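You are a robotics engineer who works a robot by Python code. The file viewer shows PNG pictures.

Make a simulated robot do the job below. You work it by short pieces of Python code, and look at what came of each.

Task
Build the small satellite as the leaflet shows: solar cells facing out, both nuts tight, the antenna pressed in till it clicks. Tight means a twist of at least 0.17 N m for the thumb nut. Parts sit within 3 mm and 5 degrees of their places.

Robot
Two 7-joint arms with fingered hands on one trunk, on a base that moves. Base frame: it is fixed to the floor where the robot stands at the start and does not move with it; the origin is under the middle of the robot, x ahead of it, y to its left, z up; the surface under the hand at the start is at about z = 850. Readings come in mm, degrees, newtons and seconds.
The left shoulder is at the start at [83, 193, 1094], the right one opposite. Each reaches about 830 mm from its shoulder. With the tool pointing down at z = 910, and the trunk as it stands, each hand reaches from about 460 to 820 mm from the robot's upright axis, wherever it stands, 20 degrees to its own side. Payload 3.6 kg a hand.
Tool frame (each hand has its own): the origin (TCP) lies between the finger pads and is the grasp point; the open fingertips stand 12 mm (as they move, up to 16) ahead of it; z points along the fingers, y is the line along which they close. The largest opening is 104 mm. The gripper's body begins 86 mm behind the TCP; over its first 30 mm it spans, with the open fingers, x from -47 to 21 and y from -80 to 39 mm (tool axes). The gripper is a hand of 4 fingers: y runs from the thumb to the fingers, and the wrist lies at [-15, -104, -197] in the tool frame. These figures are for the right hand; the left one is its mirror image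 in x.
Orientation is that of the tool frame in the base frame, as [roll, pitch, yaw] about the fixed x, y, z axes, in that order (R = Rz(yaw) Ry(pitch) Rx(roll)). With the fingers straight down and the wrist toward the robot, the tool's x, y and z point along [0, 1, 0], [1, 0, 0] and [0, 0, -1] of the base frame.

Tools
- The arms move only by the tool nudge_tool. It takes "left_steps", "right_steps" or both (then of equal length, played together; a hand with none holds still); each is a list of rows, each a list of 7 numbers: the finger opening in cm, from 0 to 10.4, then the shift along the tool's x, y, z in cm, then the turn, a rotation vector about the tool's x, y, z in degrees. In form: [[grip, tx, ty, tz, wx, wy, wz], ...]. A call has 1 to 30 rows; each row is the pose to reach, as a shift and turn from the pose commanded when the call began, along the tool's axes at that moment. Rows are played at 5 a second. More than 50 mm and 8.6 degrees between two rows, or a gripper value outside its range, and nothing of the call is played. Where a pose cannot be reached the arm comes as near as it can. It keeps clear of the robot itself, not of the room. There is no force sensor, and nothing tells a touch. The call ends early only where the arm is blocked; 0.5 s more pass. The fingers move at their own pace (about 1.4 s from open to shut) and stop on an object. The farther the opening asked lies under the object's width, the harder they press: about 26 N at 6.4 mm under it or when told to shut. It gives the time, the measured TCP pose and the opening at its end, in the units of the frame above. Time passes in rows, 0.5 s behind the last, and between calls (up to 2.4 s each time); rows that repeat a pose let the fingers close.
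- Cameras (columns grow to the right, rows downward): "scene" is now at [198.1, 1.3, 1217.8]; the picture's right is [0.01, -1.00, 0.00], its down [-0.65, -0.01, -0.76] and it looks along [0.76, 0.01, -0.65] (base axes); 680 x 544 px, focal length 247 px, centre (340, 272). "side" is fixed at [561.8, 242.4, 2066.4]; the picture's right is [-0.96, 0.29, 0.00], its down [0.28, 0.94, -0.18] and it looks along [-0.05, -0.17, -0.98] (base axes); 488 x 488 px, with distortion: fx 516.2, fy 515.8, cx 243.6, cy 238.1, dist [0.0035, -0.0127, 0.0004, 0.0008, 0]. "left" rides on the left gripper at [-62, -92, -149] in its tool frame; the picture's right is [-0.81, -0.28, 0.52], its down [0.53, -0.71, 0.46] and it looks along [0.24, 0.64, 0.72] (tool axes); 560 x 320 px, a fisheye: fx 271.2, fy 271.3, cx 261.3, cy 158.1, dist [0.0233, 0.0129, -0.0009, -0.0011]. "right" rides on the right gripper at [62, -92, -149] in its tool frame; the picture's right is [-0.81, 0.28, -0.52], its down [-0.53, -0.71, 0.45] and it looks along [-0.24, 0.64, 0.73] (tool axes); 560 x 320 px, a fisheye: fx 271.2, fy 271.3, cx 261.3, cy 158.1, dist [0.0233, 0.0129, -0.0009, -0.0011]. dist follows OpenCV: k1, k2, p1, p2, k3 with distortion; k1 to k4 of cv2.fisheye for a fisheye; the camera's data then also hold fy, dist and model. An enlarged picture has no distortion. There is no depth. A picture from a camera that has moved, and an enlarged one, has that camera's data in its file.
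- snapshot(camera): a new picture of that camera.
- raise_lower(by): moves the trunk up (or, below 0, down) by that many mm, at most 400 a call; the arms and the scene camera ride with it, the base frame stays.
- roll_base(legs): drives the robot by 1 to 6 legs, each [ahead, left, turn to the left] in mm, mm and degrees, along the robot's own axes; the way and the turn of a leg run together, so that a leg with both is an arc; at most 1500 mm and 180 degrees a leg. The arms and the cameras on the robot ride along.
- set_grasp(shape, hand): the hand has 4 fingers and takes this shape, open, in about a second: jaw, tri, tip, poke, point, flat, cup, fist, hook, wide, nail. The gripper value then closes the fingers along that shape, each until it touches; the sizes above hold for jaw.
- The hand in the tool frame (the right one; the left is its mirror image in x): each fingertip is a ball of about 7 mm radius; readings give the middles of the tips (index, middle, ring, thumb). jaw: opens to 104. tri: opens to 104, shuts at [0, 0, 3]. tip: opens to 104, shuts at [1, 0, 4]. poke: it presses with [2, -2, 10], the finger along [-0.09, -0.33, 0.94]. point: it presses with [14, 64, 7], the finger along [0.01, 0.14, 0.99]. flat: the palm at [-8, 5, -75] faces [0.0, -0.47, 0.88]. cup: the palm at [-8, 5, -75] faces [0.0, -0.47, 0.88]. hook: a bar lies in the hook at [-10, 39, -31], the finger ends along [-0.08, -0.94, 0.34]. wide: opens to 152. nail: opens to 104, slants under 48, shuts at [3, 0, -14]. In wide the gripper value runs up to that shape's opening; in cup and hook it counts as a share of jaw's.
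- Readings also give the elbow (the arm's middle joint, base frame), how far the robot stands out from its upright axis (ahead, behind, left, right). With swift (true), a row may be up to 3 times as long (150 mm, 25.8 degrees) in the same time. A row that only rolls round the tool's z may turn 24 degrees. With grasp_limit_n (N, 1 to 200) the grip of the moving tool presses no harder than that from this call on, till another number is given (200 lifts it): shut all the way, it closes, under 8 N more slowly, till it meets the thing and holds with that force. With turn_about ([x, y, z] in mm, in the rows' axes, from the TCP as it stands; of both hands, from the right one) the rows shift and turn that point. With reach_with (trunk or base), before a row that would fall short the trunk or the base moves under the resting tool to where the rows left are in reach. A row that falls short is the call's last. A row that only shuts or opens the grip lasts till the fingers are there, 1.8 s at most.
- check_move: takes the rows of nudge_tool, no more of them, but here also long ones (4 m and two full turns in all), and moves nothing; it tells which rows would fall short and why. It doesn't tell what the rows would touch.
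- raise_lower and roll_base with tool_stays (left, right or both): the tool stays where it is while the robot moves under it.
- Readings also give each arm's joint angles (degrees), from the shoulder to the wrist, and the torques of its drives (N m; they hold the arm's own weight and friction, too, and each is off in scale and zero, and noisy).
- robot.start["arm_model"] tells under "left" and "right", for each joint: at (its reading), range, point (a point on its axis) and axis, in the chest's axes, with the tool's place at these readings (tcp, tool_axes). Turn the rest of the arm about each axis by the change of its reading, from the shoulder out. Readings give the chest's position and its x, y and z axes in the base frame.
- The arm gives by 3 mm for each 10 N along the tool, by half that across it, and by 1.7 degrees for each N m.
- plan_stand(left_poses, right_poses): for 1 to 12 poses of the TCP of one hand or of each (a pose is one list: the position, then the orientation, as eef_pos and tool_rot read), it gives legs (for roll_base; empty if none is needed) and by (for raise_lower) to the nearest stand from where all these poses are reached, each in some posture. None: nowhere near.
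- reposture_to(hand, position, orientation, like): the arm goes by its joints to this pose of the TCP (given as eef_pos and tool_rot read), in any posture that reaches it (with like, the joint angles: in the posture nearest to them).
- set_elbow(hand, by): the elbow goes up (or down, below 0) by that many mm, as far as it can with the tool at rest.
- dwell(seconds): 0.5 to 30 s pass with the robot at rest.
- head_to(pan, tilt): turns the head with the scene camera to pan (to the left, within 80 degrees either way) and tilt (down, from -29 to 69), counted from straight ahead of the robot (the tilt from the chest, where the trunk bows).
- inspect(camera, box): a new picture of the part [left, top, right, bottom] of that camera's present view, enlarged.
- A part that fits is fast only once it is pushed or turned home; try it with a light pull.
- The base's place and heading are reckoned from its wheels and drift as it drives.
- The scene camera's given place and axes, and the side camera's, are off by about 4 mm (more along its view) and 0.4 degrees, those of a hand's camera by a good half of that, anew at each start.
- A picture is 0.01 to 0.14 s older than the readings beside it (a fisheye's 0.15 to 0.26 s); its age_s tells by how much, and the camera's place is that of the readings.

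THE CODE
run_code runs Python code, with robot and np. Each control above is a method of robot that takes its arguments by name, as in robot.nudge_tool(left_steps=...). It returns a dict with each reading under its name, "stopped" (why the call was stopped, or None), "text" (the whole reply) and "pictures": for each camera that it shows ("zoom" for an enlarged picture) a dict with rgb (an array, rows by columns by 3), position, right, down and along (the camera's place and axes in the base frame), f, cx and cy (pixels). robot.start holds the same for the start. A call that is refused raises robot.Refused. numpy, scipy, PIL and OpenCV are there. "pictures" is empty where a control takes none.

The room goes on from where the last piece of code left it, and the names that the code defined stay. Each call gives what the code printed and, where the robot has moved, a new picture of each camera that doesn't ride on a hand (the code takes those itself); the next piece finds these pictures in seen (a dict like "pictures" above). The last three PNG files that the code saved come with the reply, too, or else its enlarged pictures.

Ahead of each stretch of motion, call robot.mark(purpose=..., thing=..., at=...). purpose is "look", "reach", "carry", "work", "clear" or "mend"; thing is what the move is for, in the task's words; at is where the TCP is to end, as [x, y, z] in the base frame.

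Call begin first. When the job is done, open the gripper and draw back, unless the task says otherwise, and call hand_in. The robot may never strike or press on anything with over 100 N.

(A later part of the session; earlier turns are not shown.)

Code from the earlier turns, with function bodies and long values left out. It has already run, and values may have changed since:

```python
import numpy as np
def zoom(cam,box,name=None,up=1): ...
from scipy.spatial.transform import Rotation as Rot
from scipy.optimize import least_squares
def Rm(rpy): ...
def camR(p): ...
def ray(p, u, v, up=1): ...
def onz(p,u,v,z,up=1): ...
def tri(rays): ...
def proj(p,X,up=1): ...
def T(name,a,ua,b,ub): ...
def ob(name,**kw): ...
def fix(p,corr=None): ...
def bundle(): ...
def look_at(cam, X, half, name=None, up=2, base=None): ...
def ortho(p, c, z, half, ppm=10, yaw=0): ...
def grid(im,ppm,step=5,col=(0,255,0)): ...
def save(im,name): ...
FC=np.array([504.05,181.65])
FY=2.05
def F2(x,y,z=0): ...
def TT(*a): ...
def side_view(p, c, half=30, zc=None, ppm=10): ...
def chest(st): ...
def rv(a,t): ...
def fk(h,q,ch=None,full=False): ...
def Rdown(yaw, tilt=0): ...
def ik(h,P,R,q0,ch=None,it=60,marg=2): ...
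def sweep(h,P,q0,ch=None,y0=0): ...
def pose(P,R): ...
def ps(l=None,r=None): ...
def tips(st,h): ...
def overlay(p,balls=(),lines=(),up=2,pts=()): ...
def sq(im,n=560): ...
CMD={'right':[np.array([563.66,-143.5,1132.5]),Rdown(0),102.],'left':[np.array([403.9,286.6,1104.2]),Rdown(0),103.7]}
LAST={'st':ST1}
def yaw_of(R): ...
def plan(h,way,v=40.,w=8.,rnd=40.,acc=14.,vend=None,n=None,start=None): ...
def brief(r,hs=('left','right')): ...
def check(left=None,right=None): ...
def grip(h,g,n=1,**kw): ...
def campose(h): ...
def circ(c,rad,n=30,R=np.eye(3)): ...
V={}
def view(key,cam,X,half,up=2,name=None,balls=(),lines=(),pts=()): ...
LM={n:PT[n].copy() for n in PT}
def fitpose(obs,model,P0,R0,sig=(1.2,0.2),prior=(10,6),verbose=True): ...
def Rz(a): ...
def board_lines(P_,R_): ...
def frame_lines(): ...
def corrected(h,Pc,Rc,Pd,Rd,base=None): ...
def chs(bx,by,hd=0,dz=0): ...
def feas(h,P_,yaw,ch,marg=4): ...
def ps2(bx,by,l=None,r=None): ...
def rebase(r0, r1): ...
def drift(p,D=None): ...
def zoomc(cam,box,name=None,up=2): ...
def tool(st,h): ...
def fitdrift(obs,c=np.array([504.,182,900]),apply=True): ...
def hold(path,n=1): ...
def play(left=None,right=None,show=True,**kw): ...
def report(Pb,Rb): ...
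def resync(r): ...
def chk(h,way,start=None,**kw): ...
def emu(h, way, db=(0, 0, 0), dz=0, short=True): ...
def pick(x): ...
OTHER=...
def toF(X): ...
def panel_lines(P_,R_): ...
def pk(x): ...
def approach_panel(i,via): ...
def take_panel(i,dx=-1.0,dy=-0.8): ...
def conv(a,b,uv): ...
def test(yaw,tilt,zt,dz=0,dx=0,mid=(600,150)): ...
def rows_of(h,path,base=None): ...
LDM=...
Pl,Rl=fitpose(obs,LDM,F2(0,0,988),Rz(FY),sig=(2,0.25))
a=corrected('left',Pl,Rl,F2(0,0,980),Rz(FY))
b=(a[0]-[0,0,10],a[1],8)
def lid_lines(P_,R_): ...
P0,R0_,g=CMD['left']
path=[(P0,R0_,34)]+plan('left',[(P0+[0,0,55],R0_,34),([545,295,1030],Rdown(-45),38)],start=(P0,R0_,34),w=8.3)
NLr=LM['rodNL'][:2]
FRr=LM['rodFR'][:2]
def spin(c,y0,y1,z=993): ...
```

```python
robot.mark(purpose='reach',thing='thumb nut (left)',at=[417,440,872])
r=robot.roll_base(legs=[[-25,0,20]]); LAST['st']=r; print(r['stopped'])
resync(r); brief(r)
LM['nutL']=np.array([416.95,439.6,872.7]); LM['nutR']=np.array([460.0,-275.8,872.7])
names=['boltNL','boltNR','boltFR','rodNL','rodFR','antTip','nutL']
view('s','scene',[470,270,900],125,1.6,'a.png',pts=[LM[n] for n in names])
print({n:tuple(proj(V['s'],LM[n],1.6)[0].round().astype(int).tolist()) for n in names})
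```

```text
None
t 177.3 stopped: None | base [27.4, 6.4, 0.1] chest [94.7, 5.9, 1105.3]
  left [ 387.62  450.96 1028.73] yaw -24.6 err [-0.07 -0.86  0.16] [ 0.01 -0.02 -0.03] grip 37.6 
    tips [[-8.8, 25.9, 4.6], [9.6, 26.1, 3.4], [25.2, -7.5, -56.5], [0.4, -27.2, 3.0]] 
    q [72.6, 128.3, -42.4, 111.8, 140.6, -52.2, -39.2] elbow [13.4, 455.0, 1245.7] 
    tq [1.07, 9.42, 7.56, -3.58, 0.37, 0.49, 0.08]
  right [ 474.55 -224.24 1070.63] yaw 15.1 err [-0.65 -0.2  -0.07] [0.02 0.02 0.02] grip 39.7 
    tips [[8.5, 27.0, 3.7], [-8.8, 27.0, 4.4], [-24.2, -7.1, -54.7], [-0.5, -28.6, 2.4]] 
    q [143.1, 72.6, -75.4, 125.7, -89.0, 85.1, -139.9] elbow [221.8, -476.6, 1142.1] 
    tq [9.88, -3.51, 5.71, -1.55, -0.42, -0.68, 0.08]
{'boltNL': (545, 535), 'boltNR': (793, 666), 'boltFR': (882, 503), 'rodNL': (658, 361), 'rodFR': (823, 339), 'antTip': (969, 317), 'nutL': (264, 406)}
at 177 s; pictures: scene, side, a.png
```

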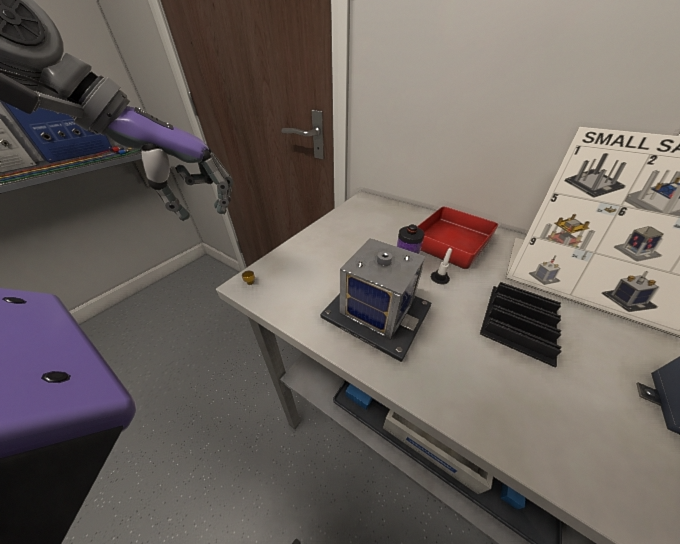

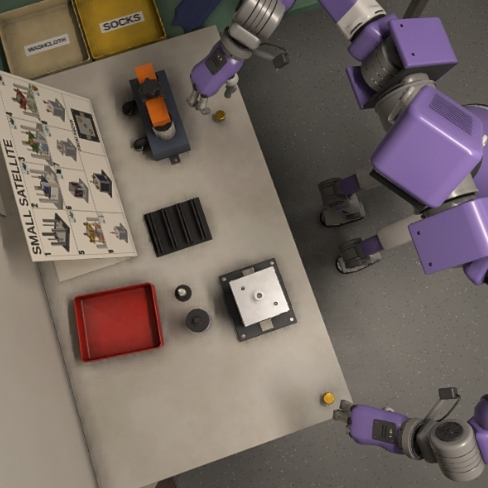

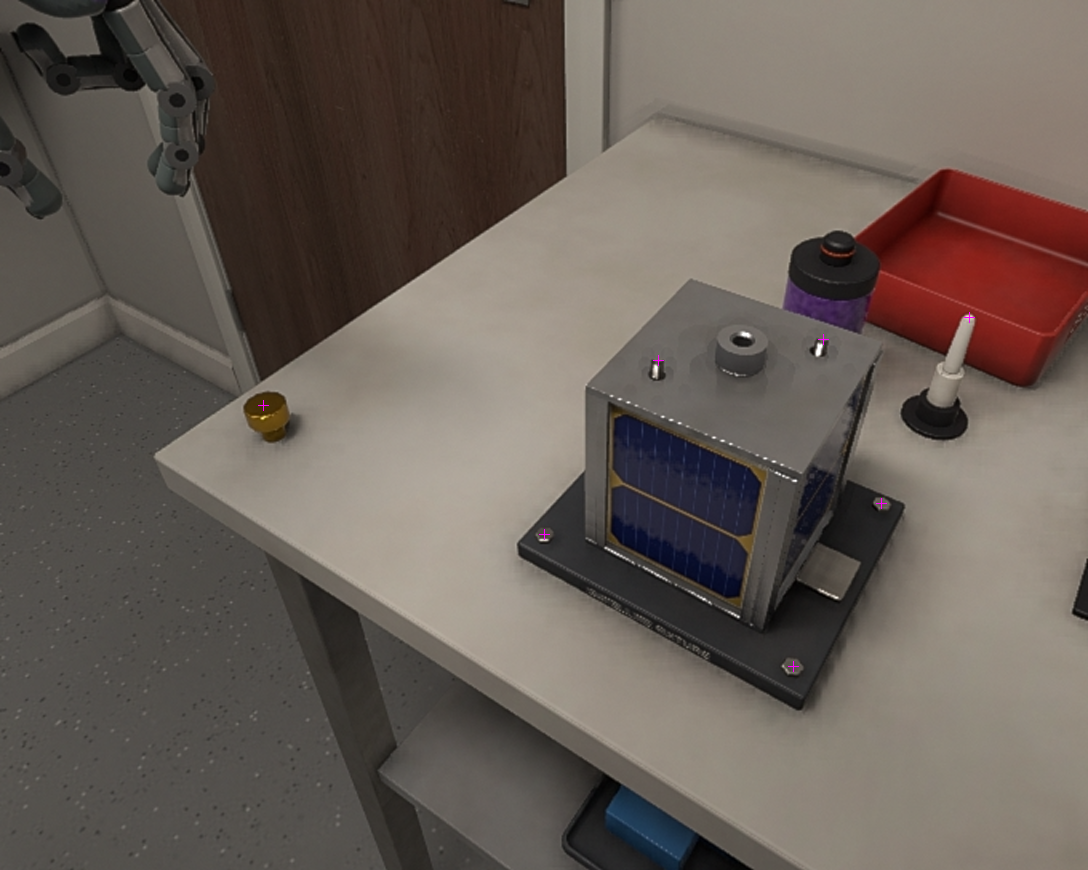

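```python
nl=LM['nutL']; NY=-20
path=plan('left',[([nl[0]-1,nl[1]-1.5,960],Rdown(NY),38),([nl[0]-1,nl[1]-1.5,898],Rdown(NY),38)])
ck=check(left=path+plan('left',[([nl[0],nl[1],871],Rdown(NY),38)],start=path[-1]))
if ck['text'].startswith('every'):
    r=play(left=hold(path))
    B=[(t,7) for t in tips(r,'left')]
    Ls=[circ(nl,12),circ(nl-[0,0,12],12)]
    a_=view('l','left',nl,60,1.3,balls=B,lines=Ls); b_=view('s2','scene',nl+[0,0,10],24,1.3,balls=B,lines=Ls)
    save(np.hstack([sq(a_,700),sq(b_,700)]),'a.png')
```

```text
every row is in reach
left fingertips at the last pose, as now bent (base frame): [[437.0, 422.0, 867.0], [444.0, 439.0, 867.0], [418.0, 465.0, 927.0], [391.0, 448.0, 868.0]]
t 178.8 stopped: None | base [27.3, 6.4, 0.1] chest [94.2, 6.1, 1105.8]
  left [414.92 436.26 898.43] yaw -19.9 err [-1.03 -1.84  0.43] [-0.28  0.1   0.09] grip 37.6 
    tips [[-8.8, 25.9, 4.6], [9.6, 26.1, 3.4], [25.2, -7.5, -56.5], [0.4, -27.2, 3.0]] 
    q [60.0, 120.2, -50.6, 118.4, 127.7, -26.9, -31.4] elbow [61.8, 477.8, 1226.9] 
    tq [3.74, 11.47, 6.66, -0.89, 0.2, 0.7, 0.05]
at 179 s; pictures: scene, side, a.png
```

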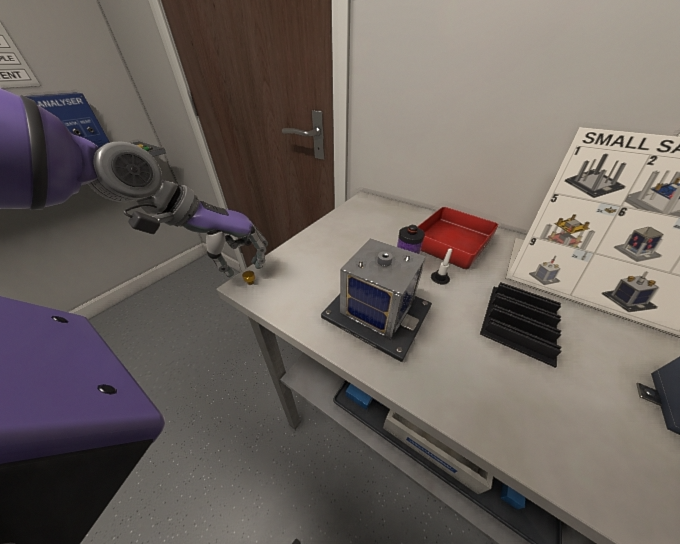

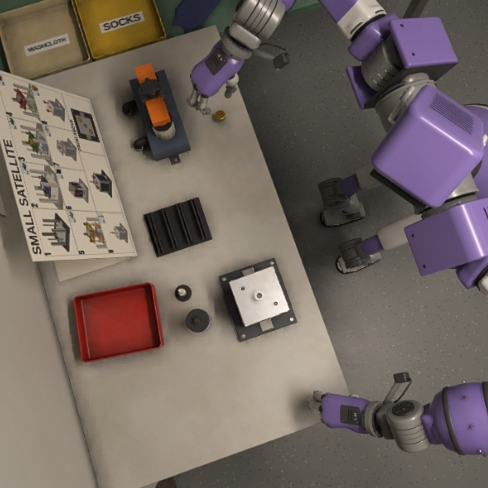

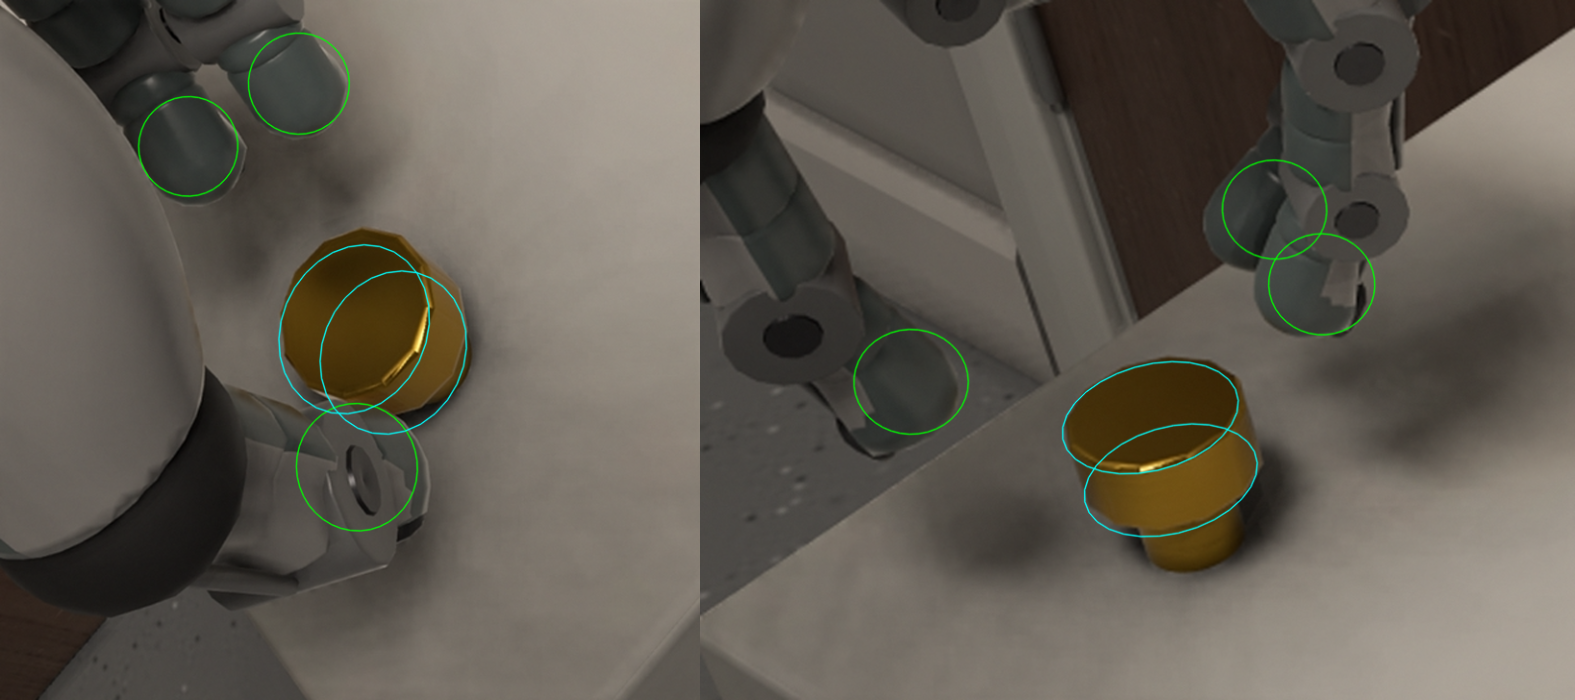

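```python
st=LAST['st']; brief(st)
n=LM['nutL']; print(LM['nutL'],LM['nutR'])
def nut_lines(c,ztop): 
    c=np.array(c[:2]); return [circ([*c,ztop],12),circ([*c,ztop-12],12),circ([*c,ztop-24],7)]
a=view('a','left',[n[0],n[1],875],60,up=2,lines=nut_lines(n,872.7),balls=[(t,7) for t in tips(st,'left')])
b=view('b','scene',[n[0],n[1],875],60,up=2,lines=nut_lines(n,872.7),balls=[(t,7) for t in tips(st,'left')])
save(np.hstack([sq(a),sq(b)]),'n1.png')
c=view('c','scene',[FC[0],FC[1],960],130,up=2)
save(c,'n2.png')
```

```text
t 178.8 stopped: None | base [27.3, 6.4, 0.1] chest [94.2, 6.1, 1105.8]
  left [414.92 436.26 898.43] yaw -19.9 err [-1.03 -1.84  0.43] [-0.28  0.1   0.09] grip 37.6 
    tips [[-8.8, 25.9, 4.6], [9.6, 26.1, 3.4], [25.2, -7.5, -56.5], [0.4, -27.2, 3.0]] 
    q [60.0, 120.2, -50.6, 118.4, 127.7, -26.9, -31.4] elbow [61.8, 477.8, 1226.9] 
    tq [3.74, 11.47, 6.66, -0.89, 0.2, 0.7, 0.05]
  right [ 474.15 -224.04 1070.73] yaw 15.1 err [-1.05 -0.    0.03] [ 0.04 -0.08  0.02] grip 39.7 
    tips [[8.5, 27.0, 3.7], [-8.8, 27.0, 4.4], [-24.2, -7.1, -54.7], [-0.5, -28.6, 2.4]] 
    q [143.0, 72.6, -75.4, 125.8, -89.0, 85.0, -139.9] elbow [223.3, -476.9, 1144.1] 
    tq [10.31, -3.78, 5.57, -1.77, -0.44, -0.58, 0.08]
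[416.95 439.6  872.7 ] [ 460.  -275.8  872.7]
at 179 s; pictures: n1.png, n2.png
```

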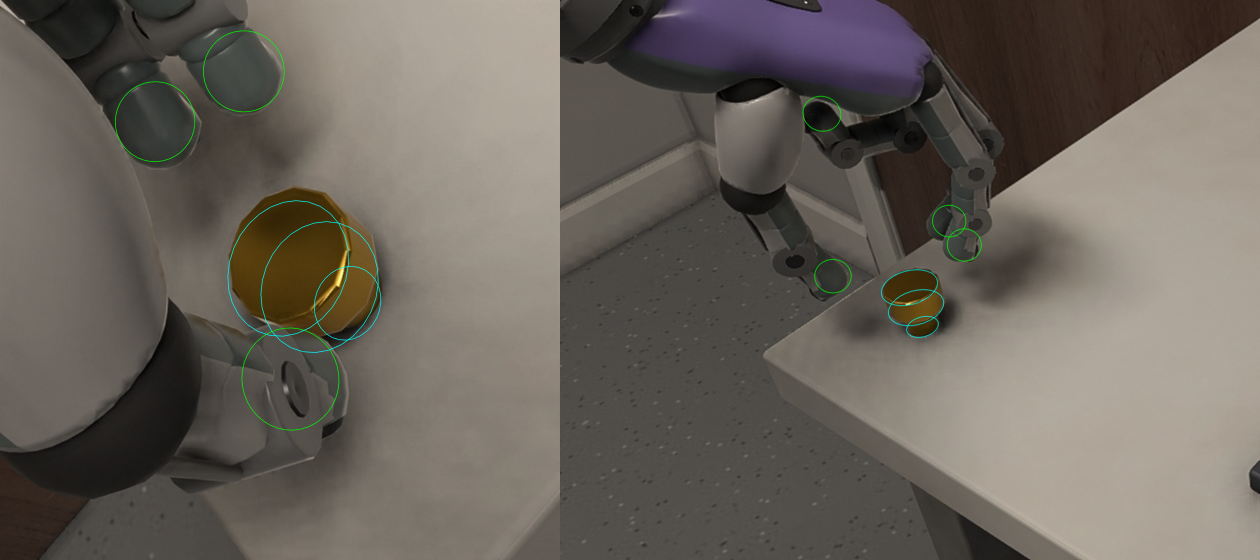

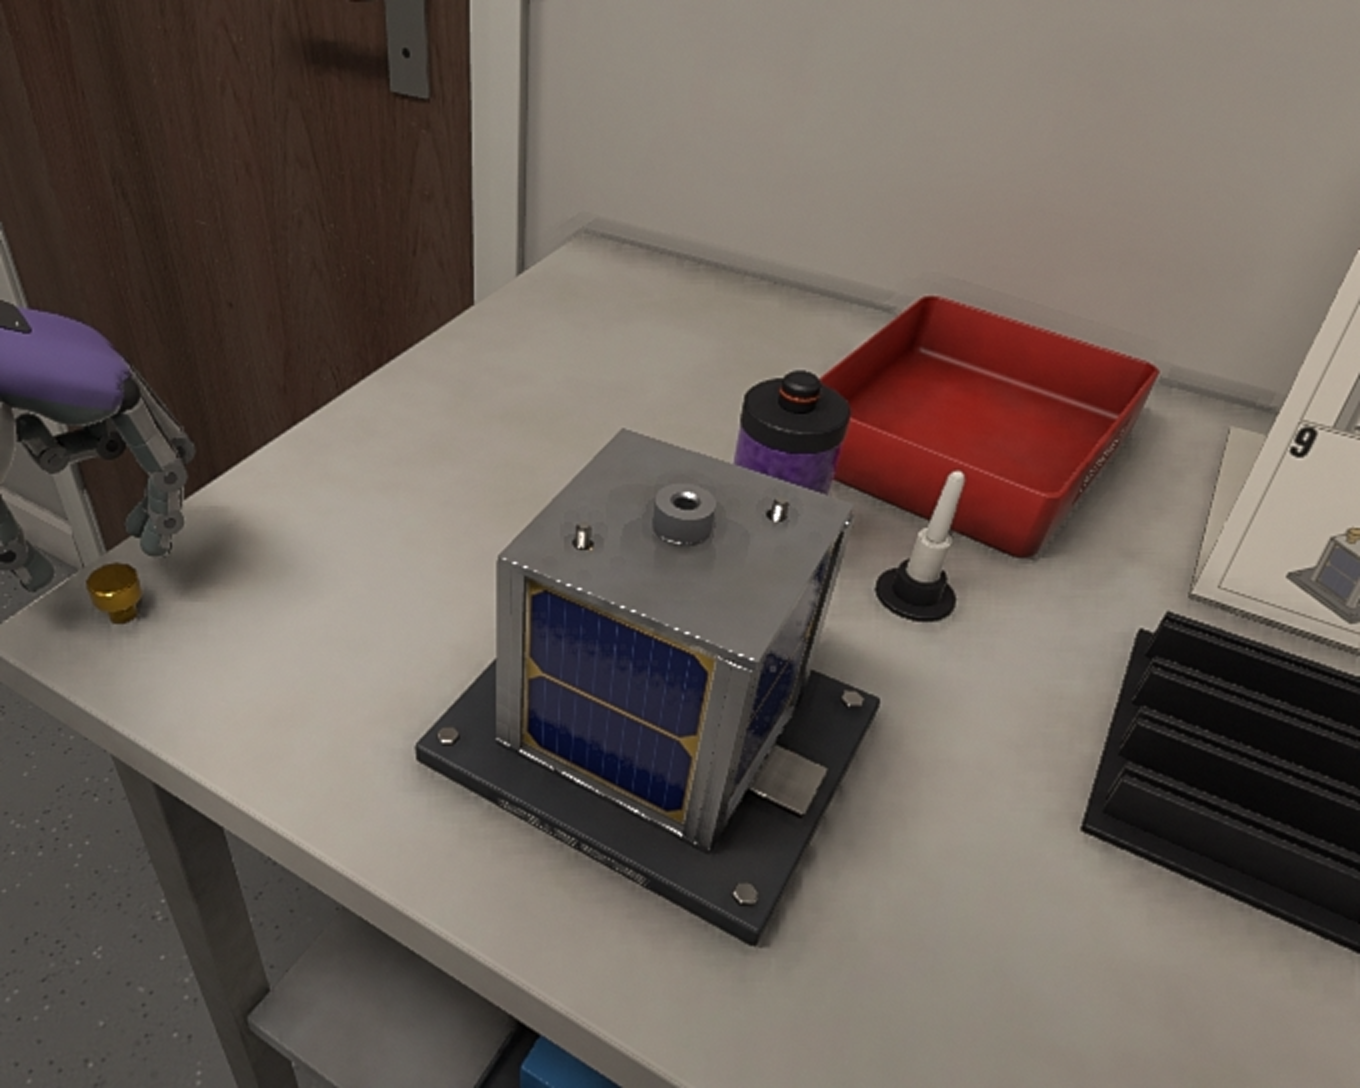

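```python
R=Rdown(NY); Pg=np.array([417.7,439.3,871.5])
robot.mark(purpose='reach',thing='thumb nut (left)',at=[float(x) for x in Pg])
p=plan('left',[(Pg+[0,0,14],R,36),(Pg,R,32)],v=12,acc=6,rnd=8)
r=play(left=hold(p,1))
a=view('a','left',[n[0],n[1],868],50,up=2,lines=nut_lines(n,872.7),balls=[(t,7) for t in tips(r,'left')])
b=view('b','scene',[n[0],n[1],868],45,up=2,lines=nut_lines(n,872.7),balls=[(t,7) for t in tips(r,'left')])
save(np.hstack([sq(a),sq(b)]),'n1.png')
```

```text
t 180.0 stopped: None | base [27.3, 6.4, 0.1] chest [94.2, 6.0, 1105.8]
  left [417.12 437.76 870.63] yaw -19.9 err [-0.58 -1.54 -0.87] [-0.19  0.07  0.09] grip 32.0 
    tips [[-9.6, 22.3, 3.8], [8.8, 22.9, 4.0], [25.2, -7.5, -56.5], [0.1, -23.1, 3.7]] 
    q [57.9, 117.3, -52.2, 117.4, 125.0, -23.6, -31.4] elbow [74.6, 488.0, 1214.1] 
    tq [3.47, 11.75, 6.78, -1.32, 0.14, 0.65, 0.06]
at 180 s; pictures: scene, side, n1.png
```

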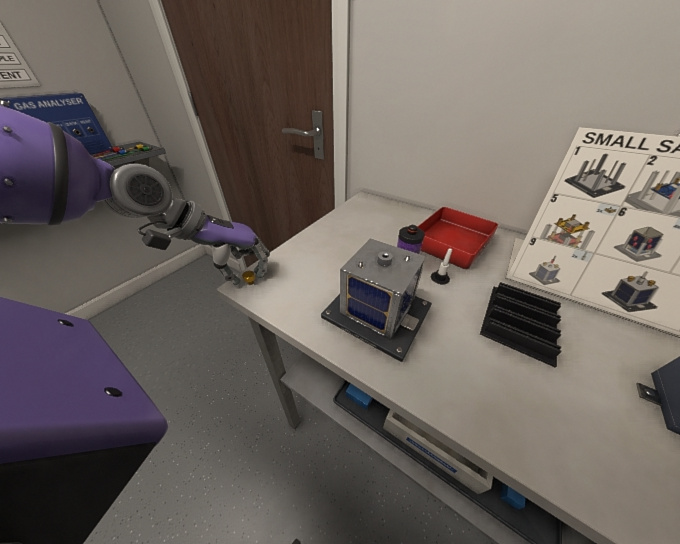

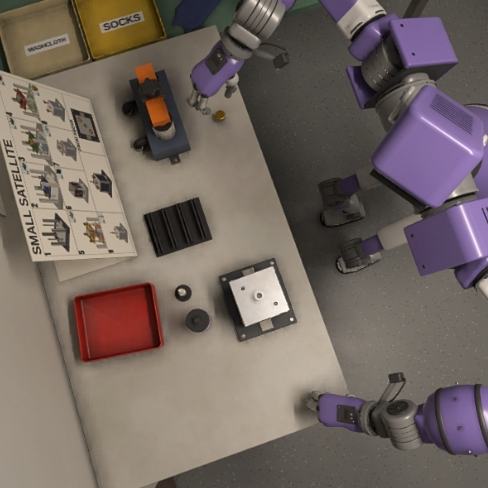

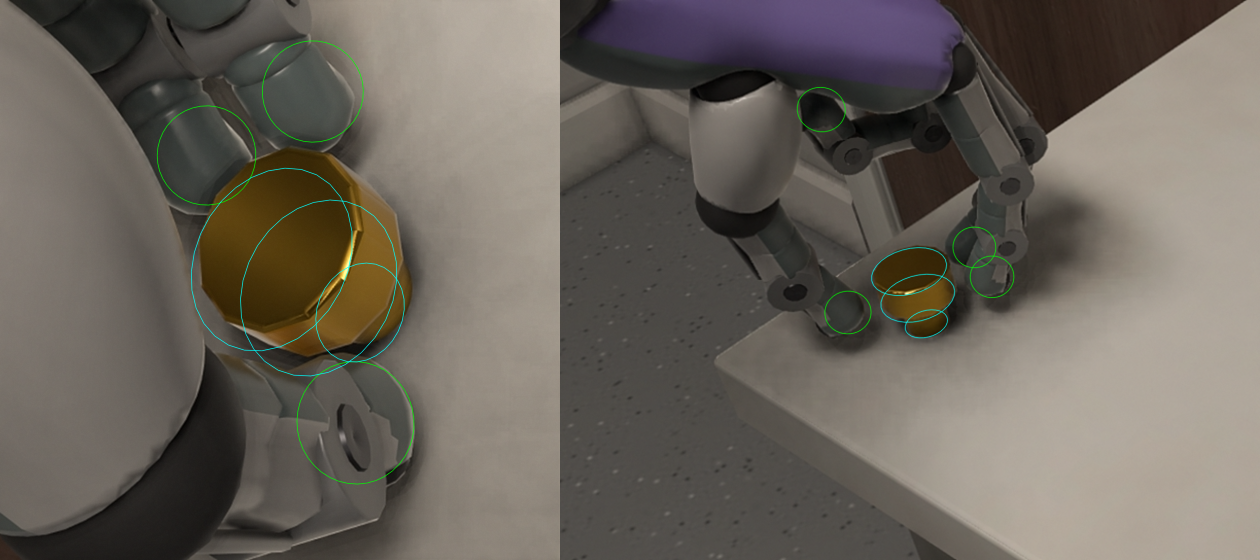

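```python
r=grip('left',16.5,grasp_limit_n=24)
a=view('a','left',[n[0],n[1],868],50,up=2,lines=nut_lines(n,872.7),balls=[(t,7) for t in tips(r,'left')])
b=view('b','scene',[n[0],n[1],868],45,up=2,lines=nut_lines(n,872.7),balls=[(t,7) for t in tips(r,'left')])
save(np.hstack([sq(a),sq(b)]),'n1.png')
```

```text
t 181.1 stopped: None | base [27.3, 6.4, 0.1] chest [94.2, 6.0, 1105.8]
  left [417.12 437.86 870.53] yaw -19.9 err [-0.58 -1.44 -0.97] [-0.19  0.07  0.09] grip 20.9 
    tips [[-9.4, 16.3, 4.2], [8.4, 13.4, 2.7], [24.5, -7.2, -57.6], [-0.1, -16.6, 2.9]] 
    q [57.8, 117.3, -52.2, 117.4, 125.0, -23.6, -31.4] elbow [74.6, 488.0, 1214.1] 
    tq [3.6, 11.13, 7.15, -1.25, 0.22, 0.75, 0.05]
at 181 s; pictures: scene, side, n1.png
```

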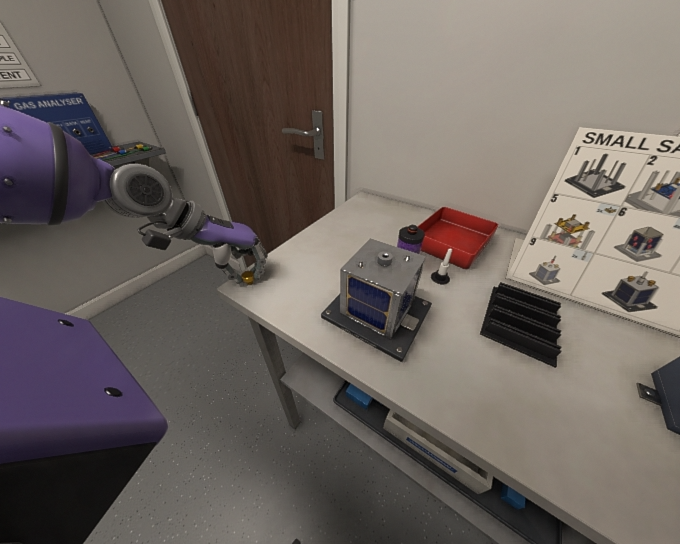

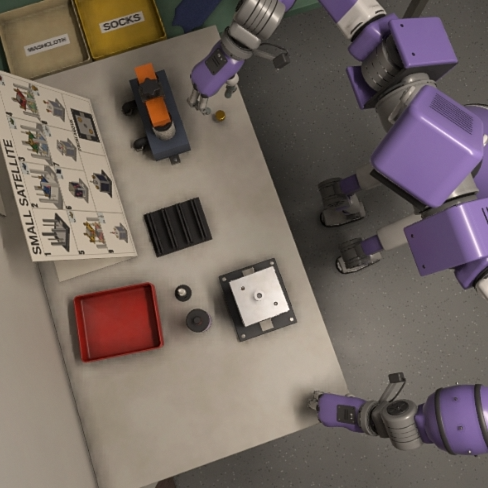

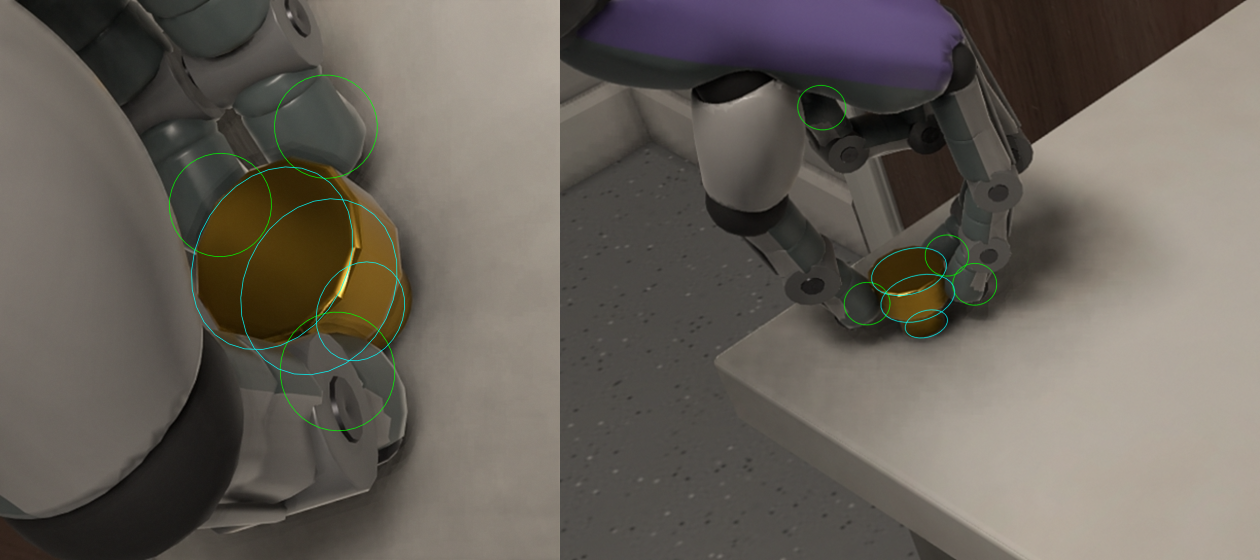

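```python
rod=LM['rodNL']; g=16.5
Ph=np.array([rod[0],rod[1],1007.])
way=[(Pg+[0,0,45],Rdown(-16),g),(np.array([440,345,1010.]),Rdown(35),g),(Ph+[-3,14,22],Rdown(82),g),(Ph,Rdown(85),g)]
p=plan('left',way,v=36,w=7.5,rnd=50,acc=10)
c=check(left=p); print(len(p))
if c['text'].startswith('every'):
    robot.mark(purpose='carry',thing='thumb nut (left)',at=[float(x) for x in Ph])
    r=play(left=hold(p,1))
    X=[rod[0],rod[1],988]
    a=view('a','left',X,70,up=2,lines=nut_lines(rod,1008.2),balls=[(t,7) for t in tips(r,'left')],pts=[LM['rodNL'],LM['rodFR']])
    b=view('b','scene',X,40,up=2,lines=nut_lines(rod,1008.2),balls=[(t,7) for t in tips(r,'left')],pts=[LM['rodNL'],LM['rodFR']])
    save(np.hstack([sq(a),sq(b)]),'n1.png')
```

```text
every row is in reach
left fingertips at the last pose, as now bent (base frame): [[486.0, 222.0, 1003.0], [467.0, 222.0, 1004.0], [450.0, 202.0, 1065.0], [474.0, 190.0, 1005.0]]
21
t 186.8 stopped: None | base [27.3, 6.4, 0.1] chest [94.3, 6.0, 1105.4]
  left [ 475.4   207.56 1007.23] yaw 84.8 err [-0.7  -0.16  0.23] [ 0.2  -0.02 -0.21] grip 18.2 
    tips [[-9.4, 16.3, 4.2], [9.0, 12.6, 4.1], [25.5, -3.7, -65.2], [-0.1, -16.6, 2.9]] 
    q [-11.1, 147.1, 56.0, 115.9, 105.1, -104.0, 151.2] elbow [312.3, 344.7, 1280.0] 
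    tq [12.06, 2.48, 5.79, -3.46, -0.6, -0.6, 0.02]
at 187 s; pictures: scene, side, n1.png
```

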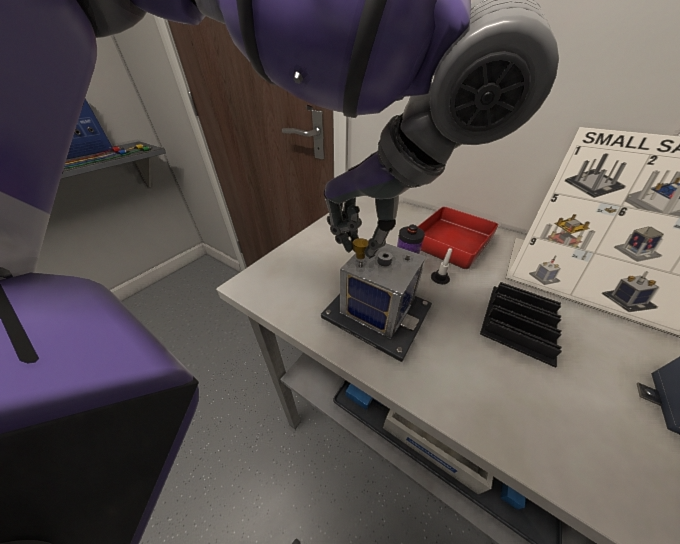

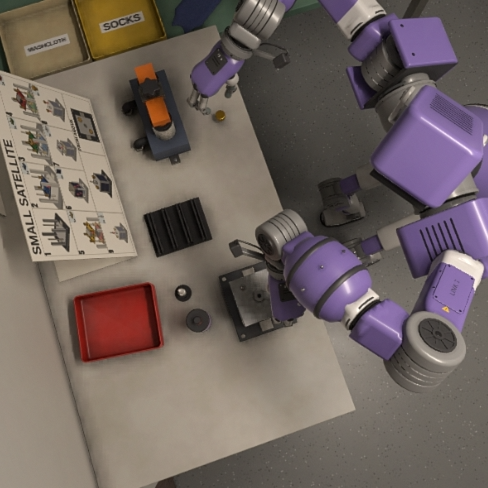

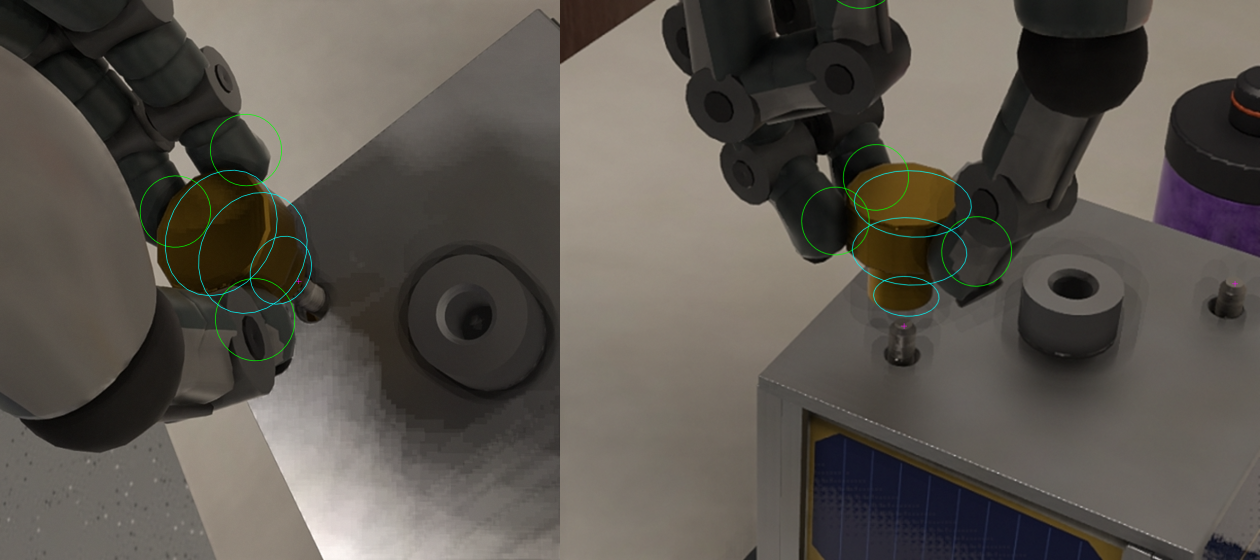

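```python
def gam(im,g=0.6): return (255*(im/255.)**g).astype(np.uint8)
X=[rod[0],rod[1],988]
a=view('a','left',X,38,up=2); b=view('b','scene',X,20,up=2)
print(a.shape,b.shape)
save(gam(a),'n1.png'); save(gam(b),'n2.png')
```

```text
(1120, 1120, 3) (1088, 1360, 3)
at 187 s; pictures: n1.png, n2.png
```

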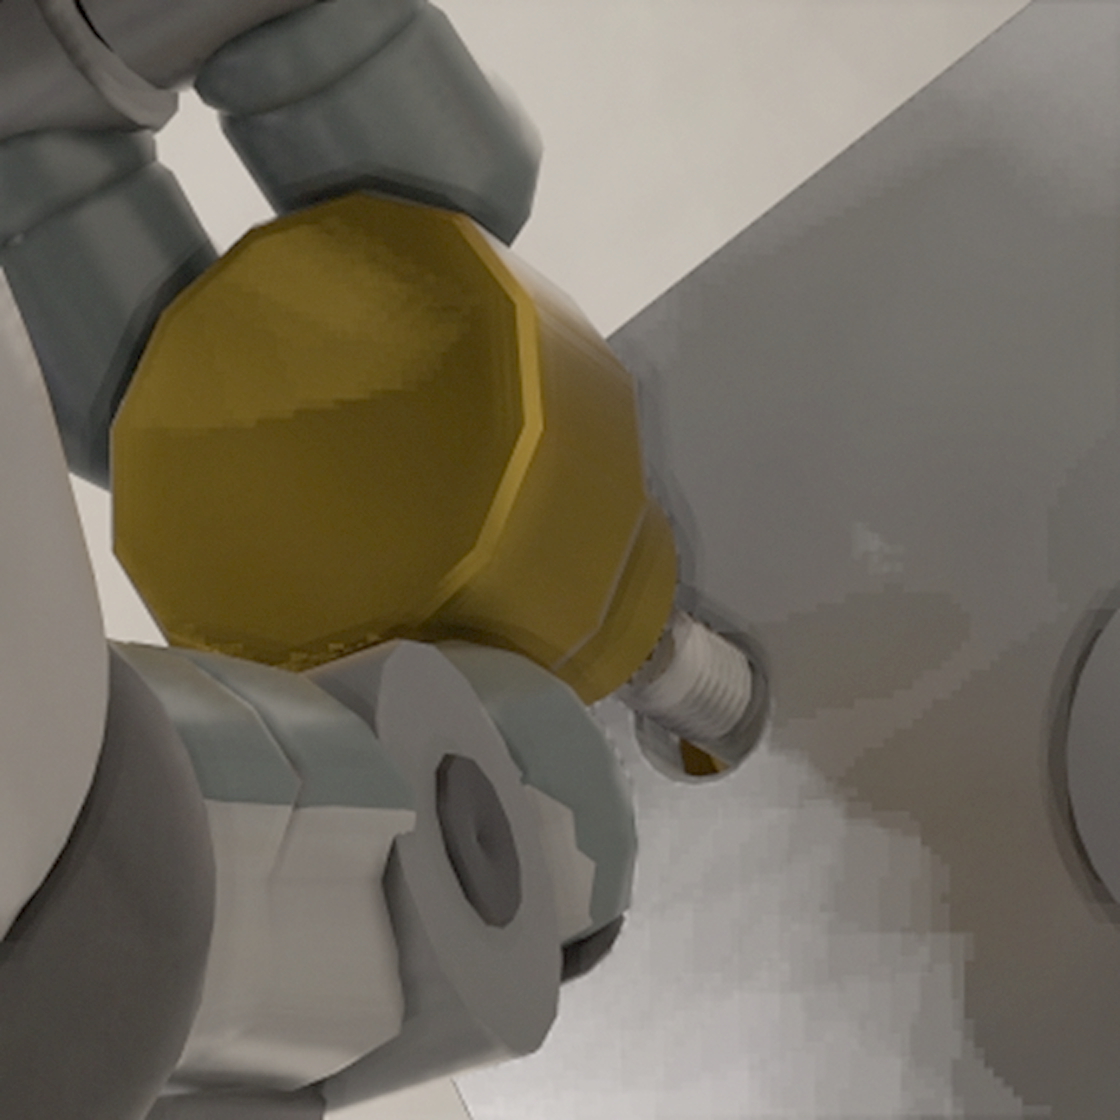

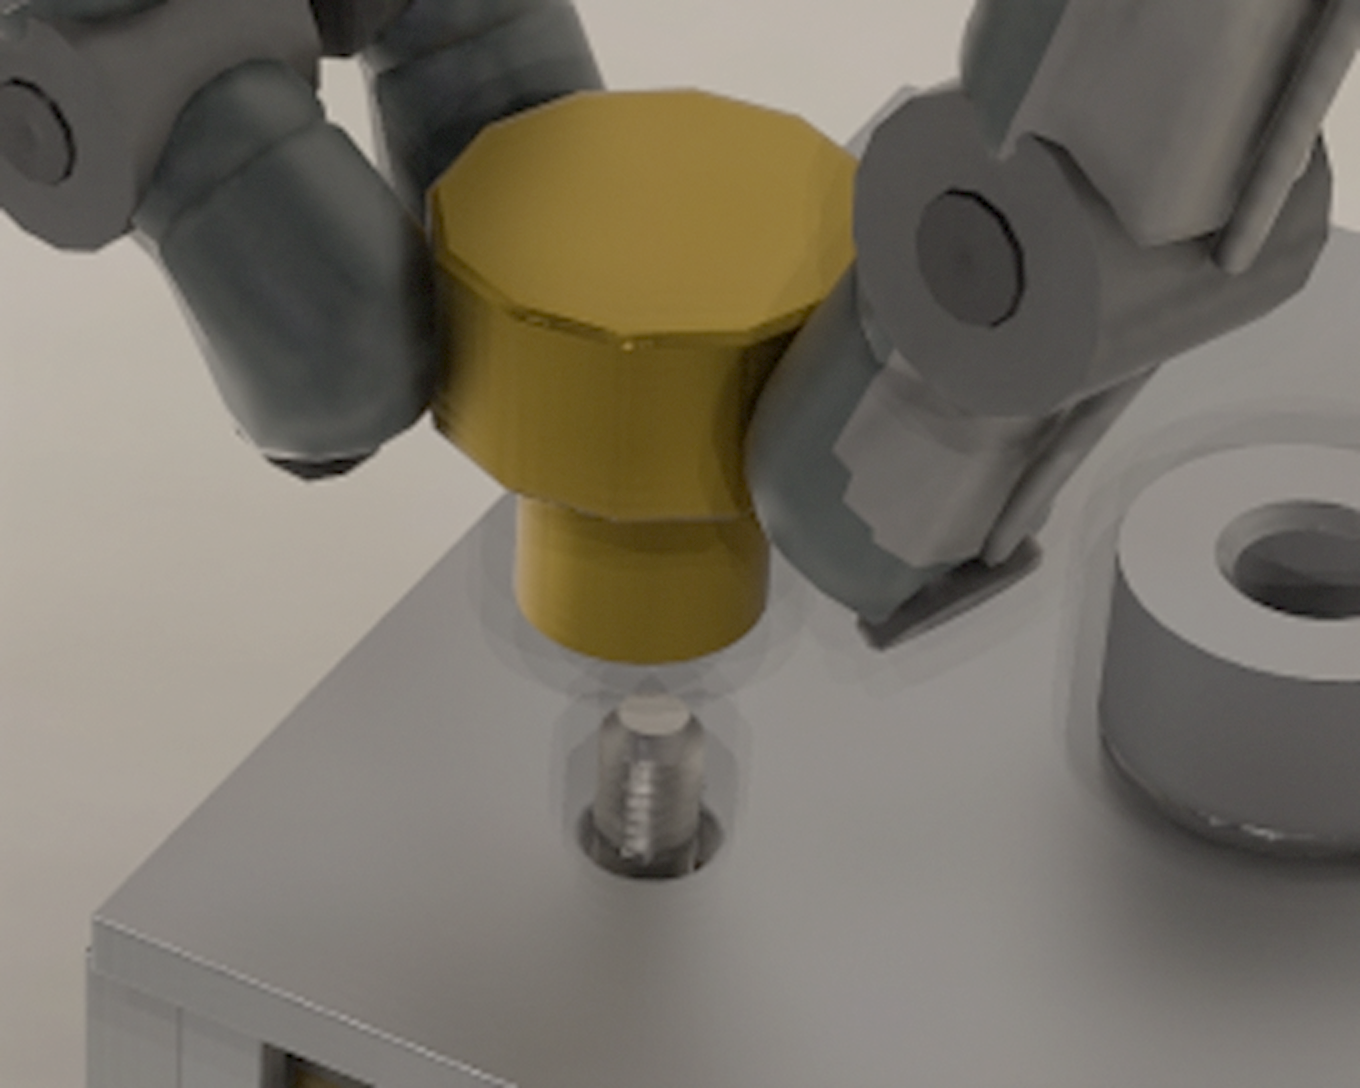

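```python
def curve_d(p,C,uv):
    q=proj(p,C,p['up']); a=q[:-1]; b=q[1:]; ab=b-a
    t=np.clip(((np.array(uv)-a)*ab).sum(1)/(ab*ab).sum(1),0,1); d=np.array(uv)-(a+t[:,None]*ab)
    i=np.argmin((d*d).sum(1)); nrm=np.array([ab[i,1],-ab[i,0]])/np.linalg.norm(ab[i])
    return float(d[i]@nrm) if 0<t[i]<1 else float(np.linalg.norm(d[i])*np.sign(d[i]@nrm+1e-9))
def fitround(obs,lms,P0,circles,sig=(1.5,0.25),px=3.,free=True):
    """obs {view:{circle:[uv..]}}; circles {name:(z,r)} on the part's axis from P; lms {view:[(X,uv)]}"""
    keys=list(obs); names=list(circles)
    def res(x,det=False):
        Pp=P0+x[:3]; R=Rot.from_rotvec(np.radians([x[3],x[4],0])).as_matrix(); r=[];D=[]
        dr=x[5:5+len(names)]; o=5+len(names)
        for i,k in enumerate(keys):
            c=x[o+6*i:o+6*i+6]; p=fix(V[k],c); p['up']=V[k]['up']
            for nme,L in obs[k].items():
                z,rad=circles[nme]; C=circ(Pp+R@[0,0,z],rad+dr[names.index(nme)],120,R)
                for uv in L: e=curve_d(p,C,uv); r.append(e/px); D.append((k,nme,round(e,1)))
            for X,uv in lms.get(k,[]):
                e=proj(p,X,p['up'])[0]-uv; r+=list(e/px*1.5); D.append((k,'lm',e.round(1)))
            r+=list(c[:3]/sig[0])+list(c[3:]/sig[1])
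        r+=list(dr/0.3)+list(x[:3]/10)+list(x[3:5]/10)
        return (Pp,R,D,dr) if det else np.array(r)
    s=least_squares(res,np.zeros(5+len(names)+6*len(keys)),loss='soft_l1'); Pp,R,D,dr=res(s.x,True)
    sd=np.sqrt(np.diag(np.linalg.inv(s.jac.T@s.jac)))[:5]
    o=5+len(names)
    for i,k in enumerate(keys): V[k+'*']=fix(V[k],s.x[o+6*i:o+6*i+6]); V[k+'*']['up']=V[k]['up']; print(k,'shift',camR(V[k])@s.x[o+6*i:o+6*i+3],'rot',s.x[o+6*i+3:o+6*i+6])
    print('P',Pp,'tilt',s.x[3:5],'sd',sd,'dr',dr); print('big',[d for d in D if np.linalg.norm(d[2])>px*1.3])
    return Pp,R
NC={'top':(23.3,12.),'hb':(12.3,12.),'sb':(0.2,7.)}
obs={'a':{'top':[(366,191),(467,216),(537,313),(542,428),(493,557),(115,552),(111,431),(159,316),(254,226)],'hb':[(632,373),(645,500),(598,633)],'sb':[(678,570),(660,632),(625,683),(592,703)]},
     'b':{'top':[(427,190),(485,127),(580,91),(697,89),(803,117),(428,258),(520,325),(628,347),(750,345)],'hb':[(433,425),(510,492),(620,520),(750,516)],'sb':[(516,585),(540,628),(590,655),(645,663),(700,655),(745,628),(768,575)]}}
lms={'b':[(LM['rodNL'],(653,714))],'a':[(np.r_[rod[:2],967.3],(712,700))]}
Pn,Rn=fitround(obs,lms,np.r_[rod[:2],984.],NC)
def nl(P,R): return [circ(P+R@[0,0,z],r_,40,R) for z,r_ in NC.values()]
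def rodl(c): return [circ([c[0],c[1],z],r_) for z,r_ in ((976,2),(974,3),(967.3,3))]
save(np.hstack([sq(gam(overlay(V[k+'*'],lines=nl(Pn,Rn)+rodl(rod)+[circ([*FC[:2],980.8],11)])),800) for k in 'ab']),'n1.png')
Pt,Rt=tool(r,'left'); print('in tool (cmd): bottom',CMD['left'][1].T@(Pn-CMD['left'][0]),'head',CMD['left'][1].T@(Pn+Rn@[0,0,19]-CMD['left'][0]))
```

```text
a shift [ 0.22  2.23 -3.06] rot [ 0.15 -0.02 -0.02]
b shift [ 4.03  2.6  -4.23] rot [-0.03  0.08 -0.06]
P [476.17 209.17 984.73] tilt [-1.12  0.05] sd [0.2  0.23 0.36 0.52 0.38] dr [ 0.35 -0.01  0.26]
big [('b', 'top', -4.3), ('b', 'sb', 7.3), ('b', 'sb', -6.5), ('b', 'sb', -7.4), ('b', 'sb', -5.9), ('b', 'sb', 6.8)]
in tool (cmd): bottom [ 0.05  1.45 22.27] head [0.06 1.83 3.28]
at 187 s; pictures: n1.png
```

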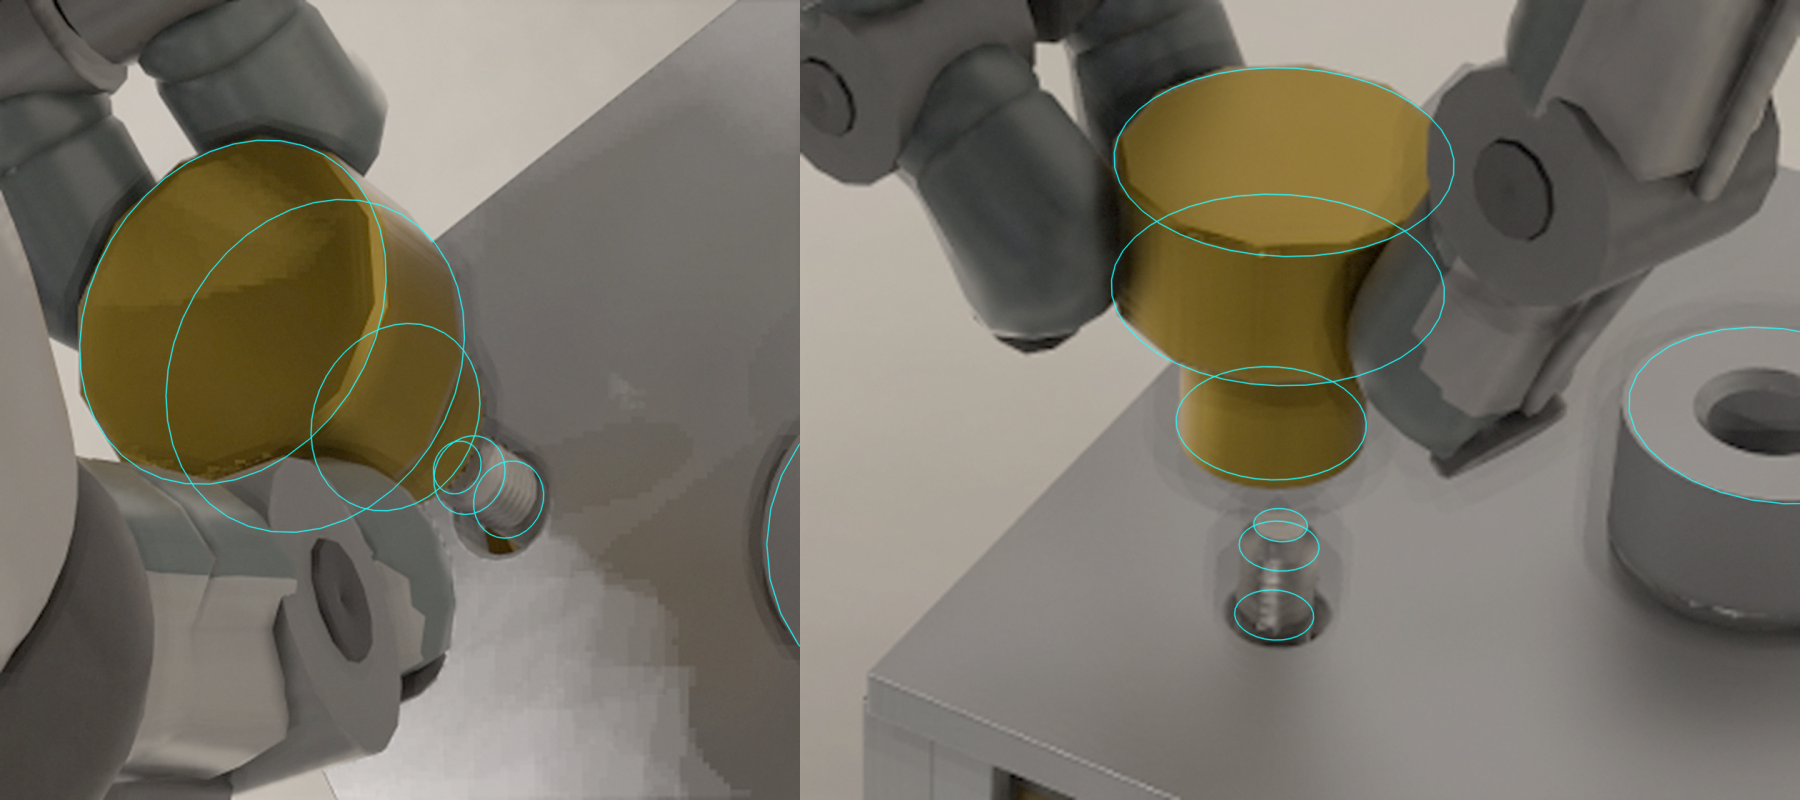

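```python
OFF=np.array([0.05,1.35,0])
def onrod(c,z,yaw,g,off=None):
    R=Rdown(yaw); o=OFF if off is None else off
    return (np.array([c[0],c[1],z])-R@o,R,g)
P1=onrod(rod,996,85,16.5)
robot.mark(purpose='carry',thing='thumb nut (left)',at=[float(x) for x in P1[0]])
p=plan('left',[onrod(rod,1003,85,16.5),P1],v=4,acc=3,rnd=2)
r=play(left=hold(p,1))
X=[rod[0],rod[1],980]
a=view('a','left',X,38,up=2); b=view('b','scene',X,20,up=2)
save(np.hstack([sq(gam(a),800),sq(gam(b),800)]),'n1.png')
```

```text
t 188.5 stopped: None | base [27.3, 6.4, 0.1] chest [95.0, 5.5, 1105.9]
  left [475.5  206.16 996.63] yaw 85.1 err [-0.53 -0.21  0.63] [0.11 0.09 0.09] grip 17.5 
    tips [[-9.5, 14.7, 3.7], [7.9, 13.0, 4.6], [25.5, -3.7, -65.2], [0.0, -18.0, 3.6]] 
    q [-13.1, 147.0, 56.4, 116.4, 104.0, -103.8, 152.9] elbow [320.1, 346.0, 1274.8] 
    tq [12.0, 1.98, 5.79, -3.1, -0.65, -0.72, 0.08]
at 189 s; pictures: scene, side, n1.png
```

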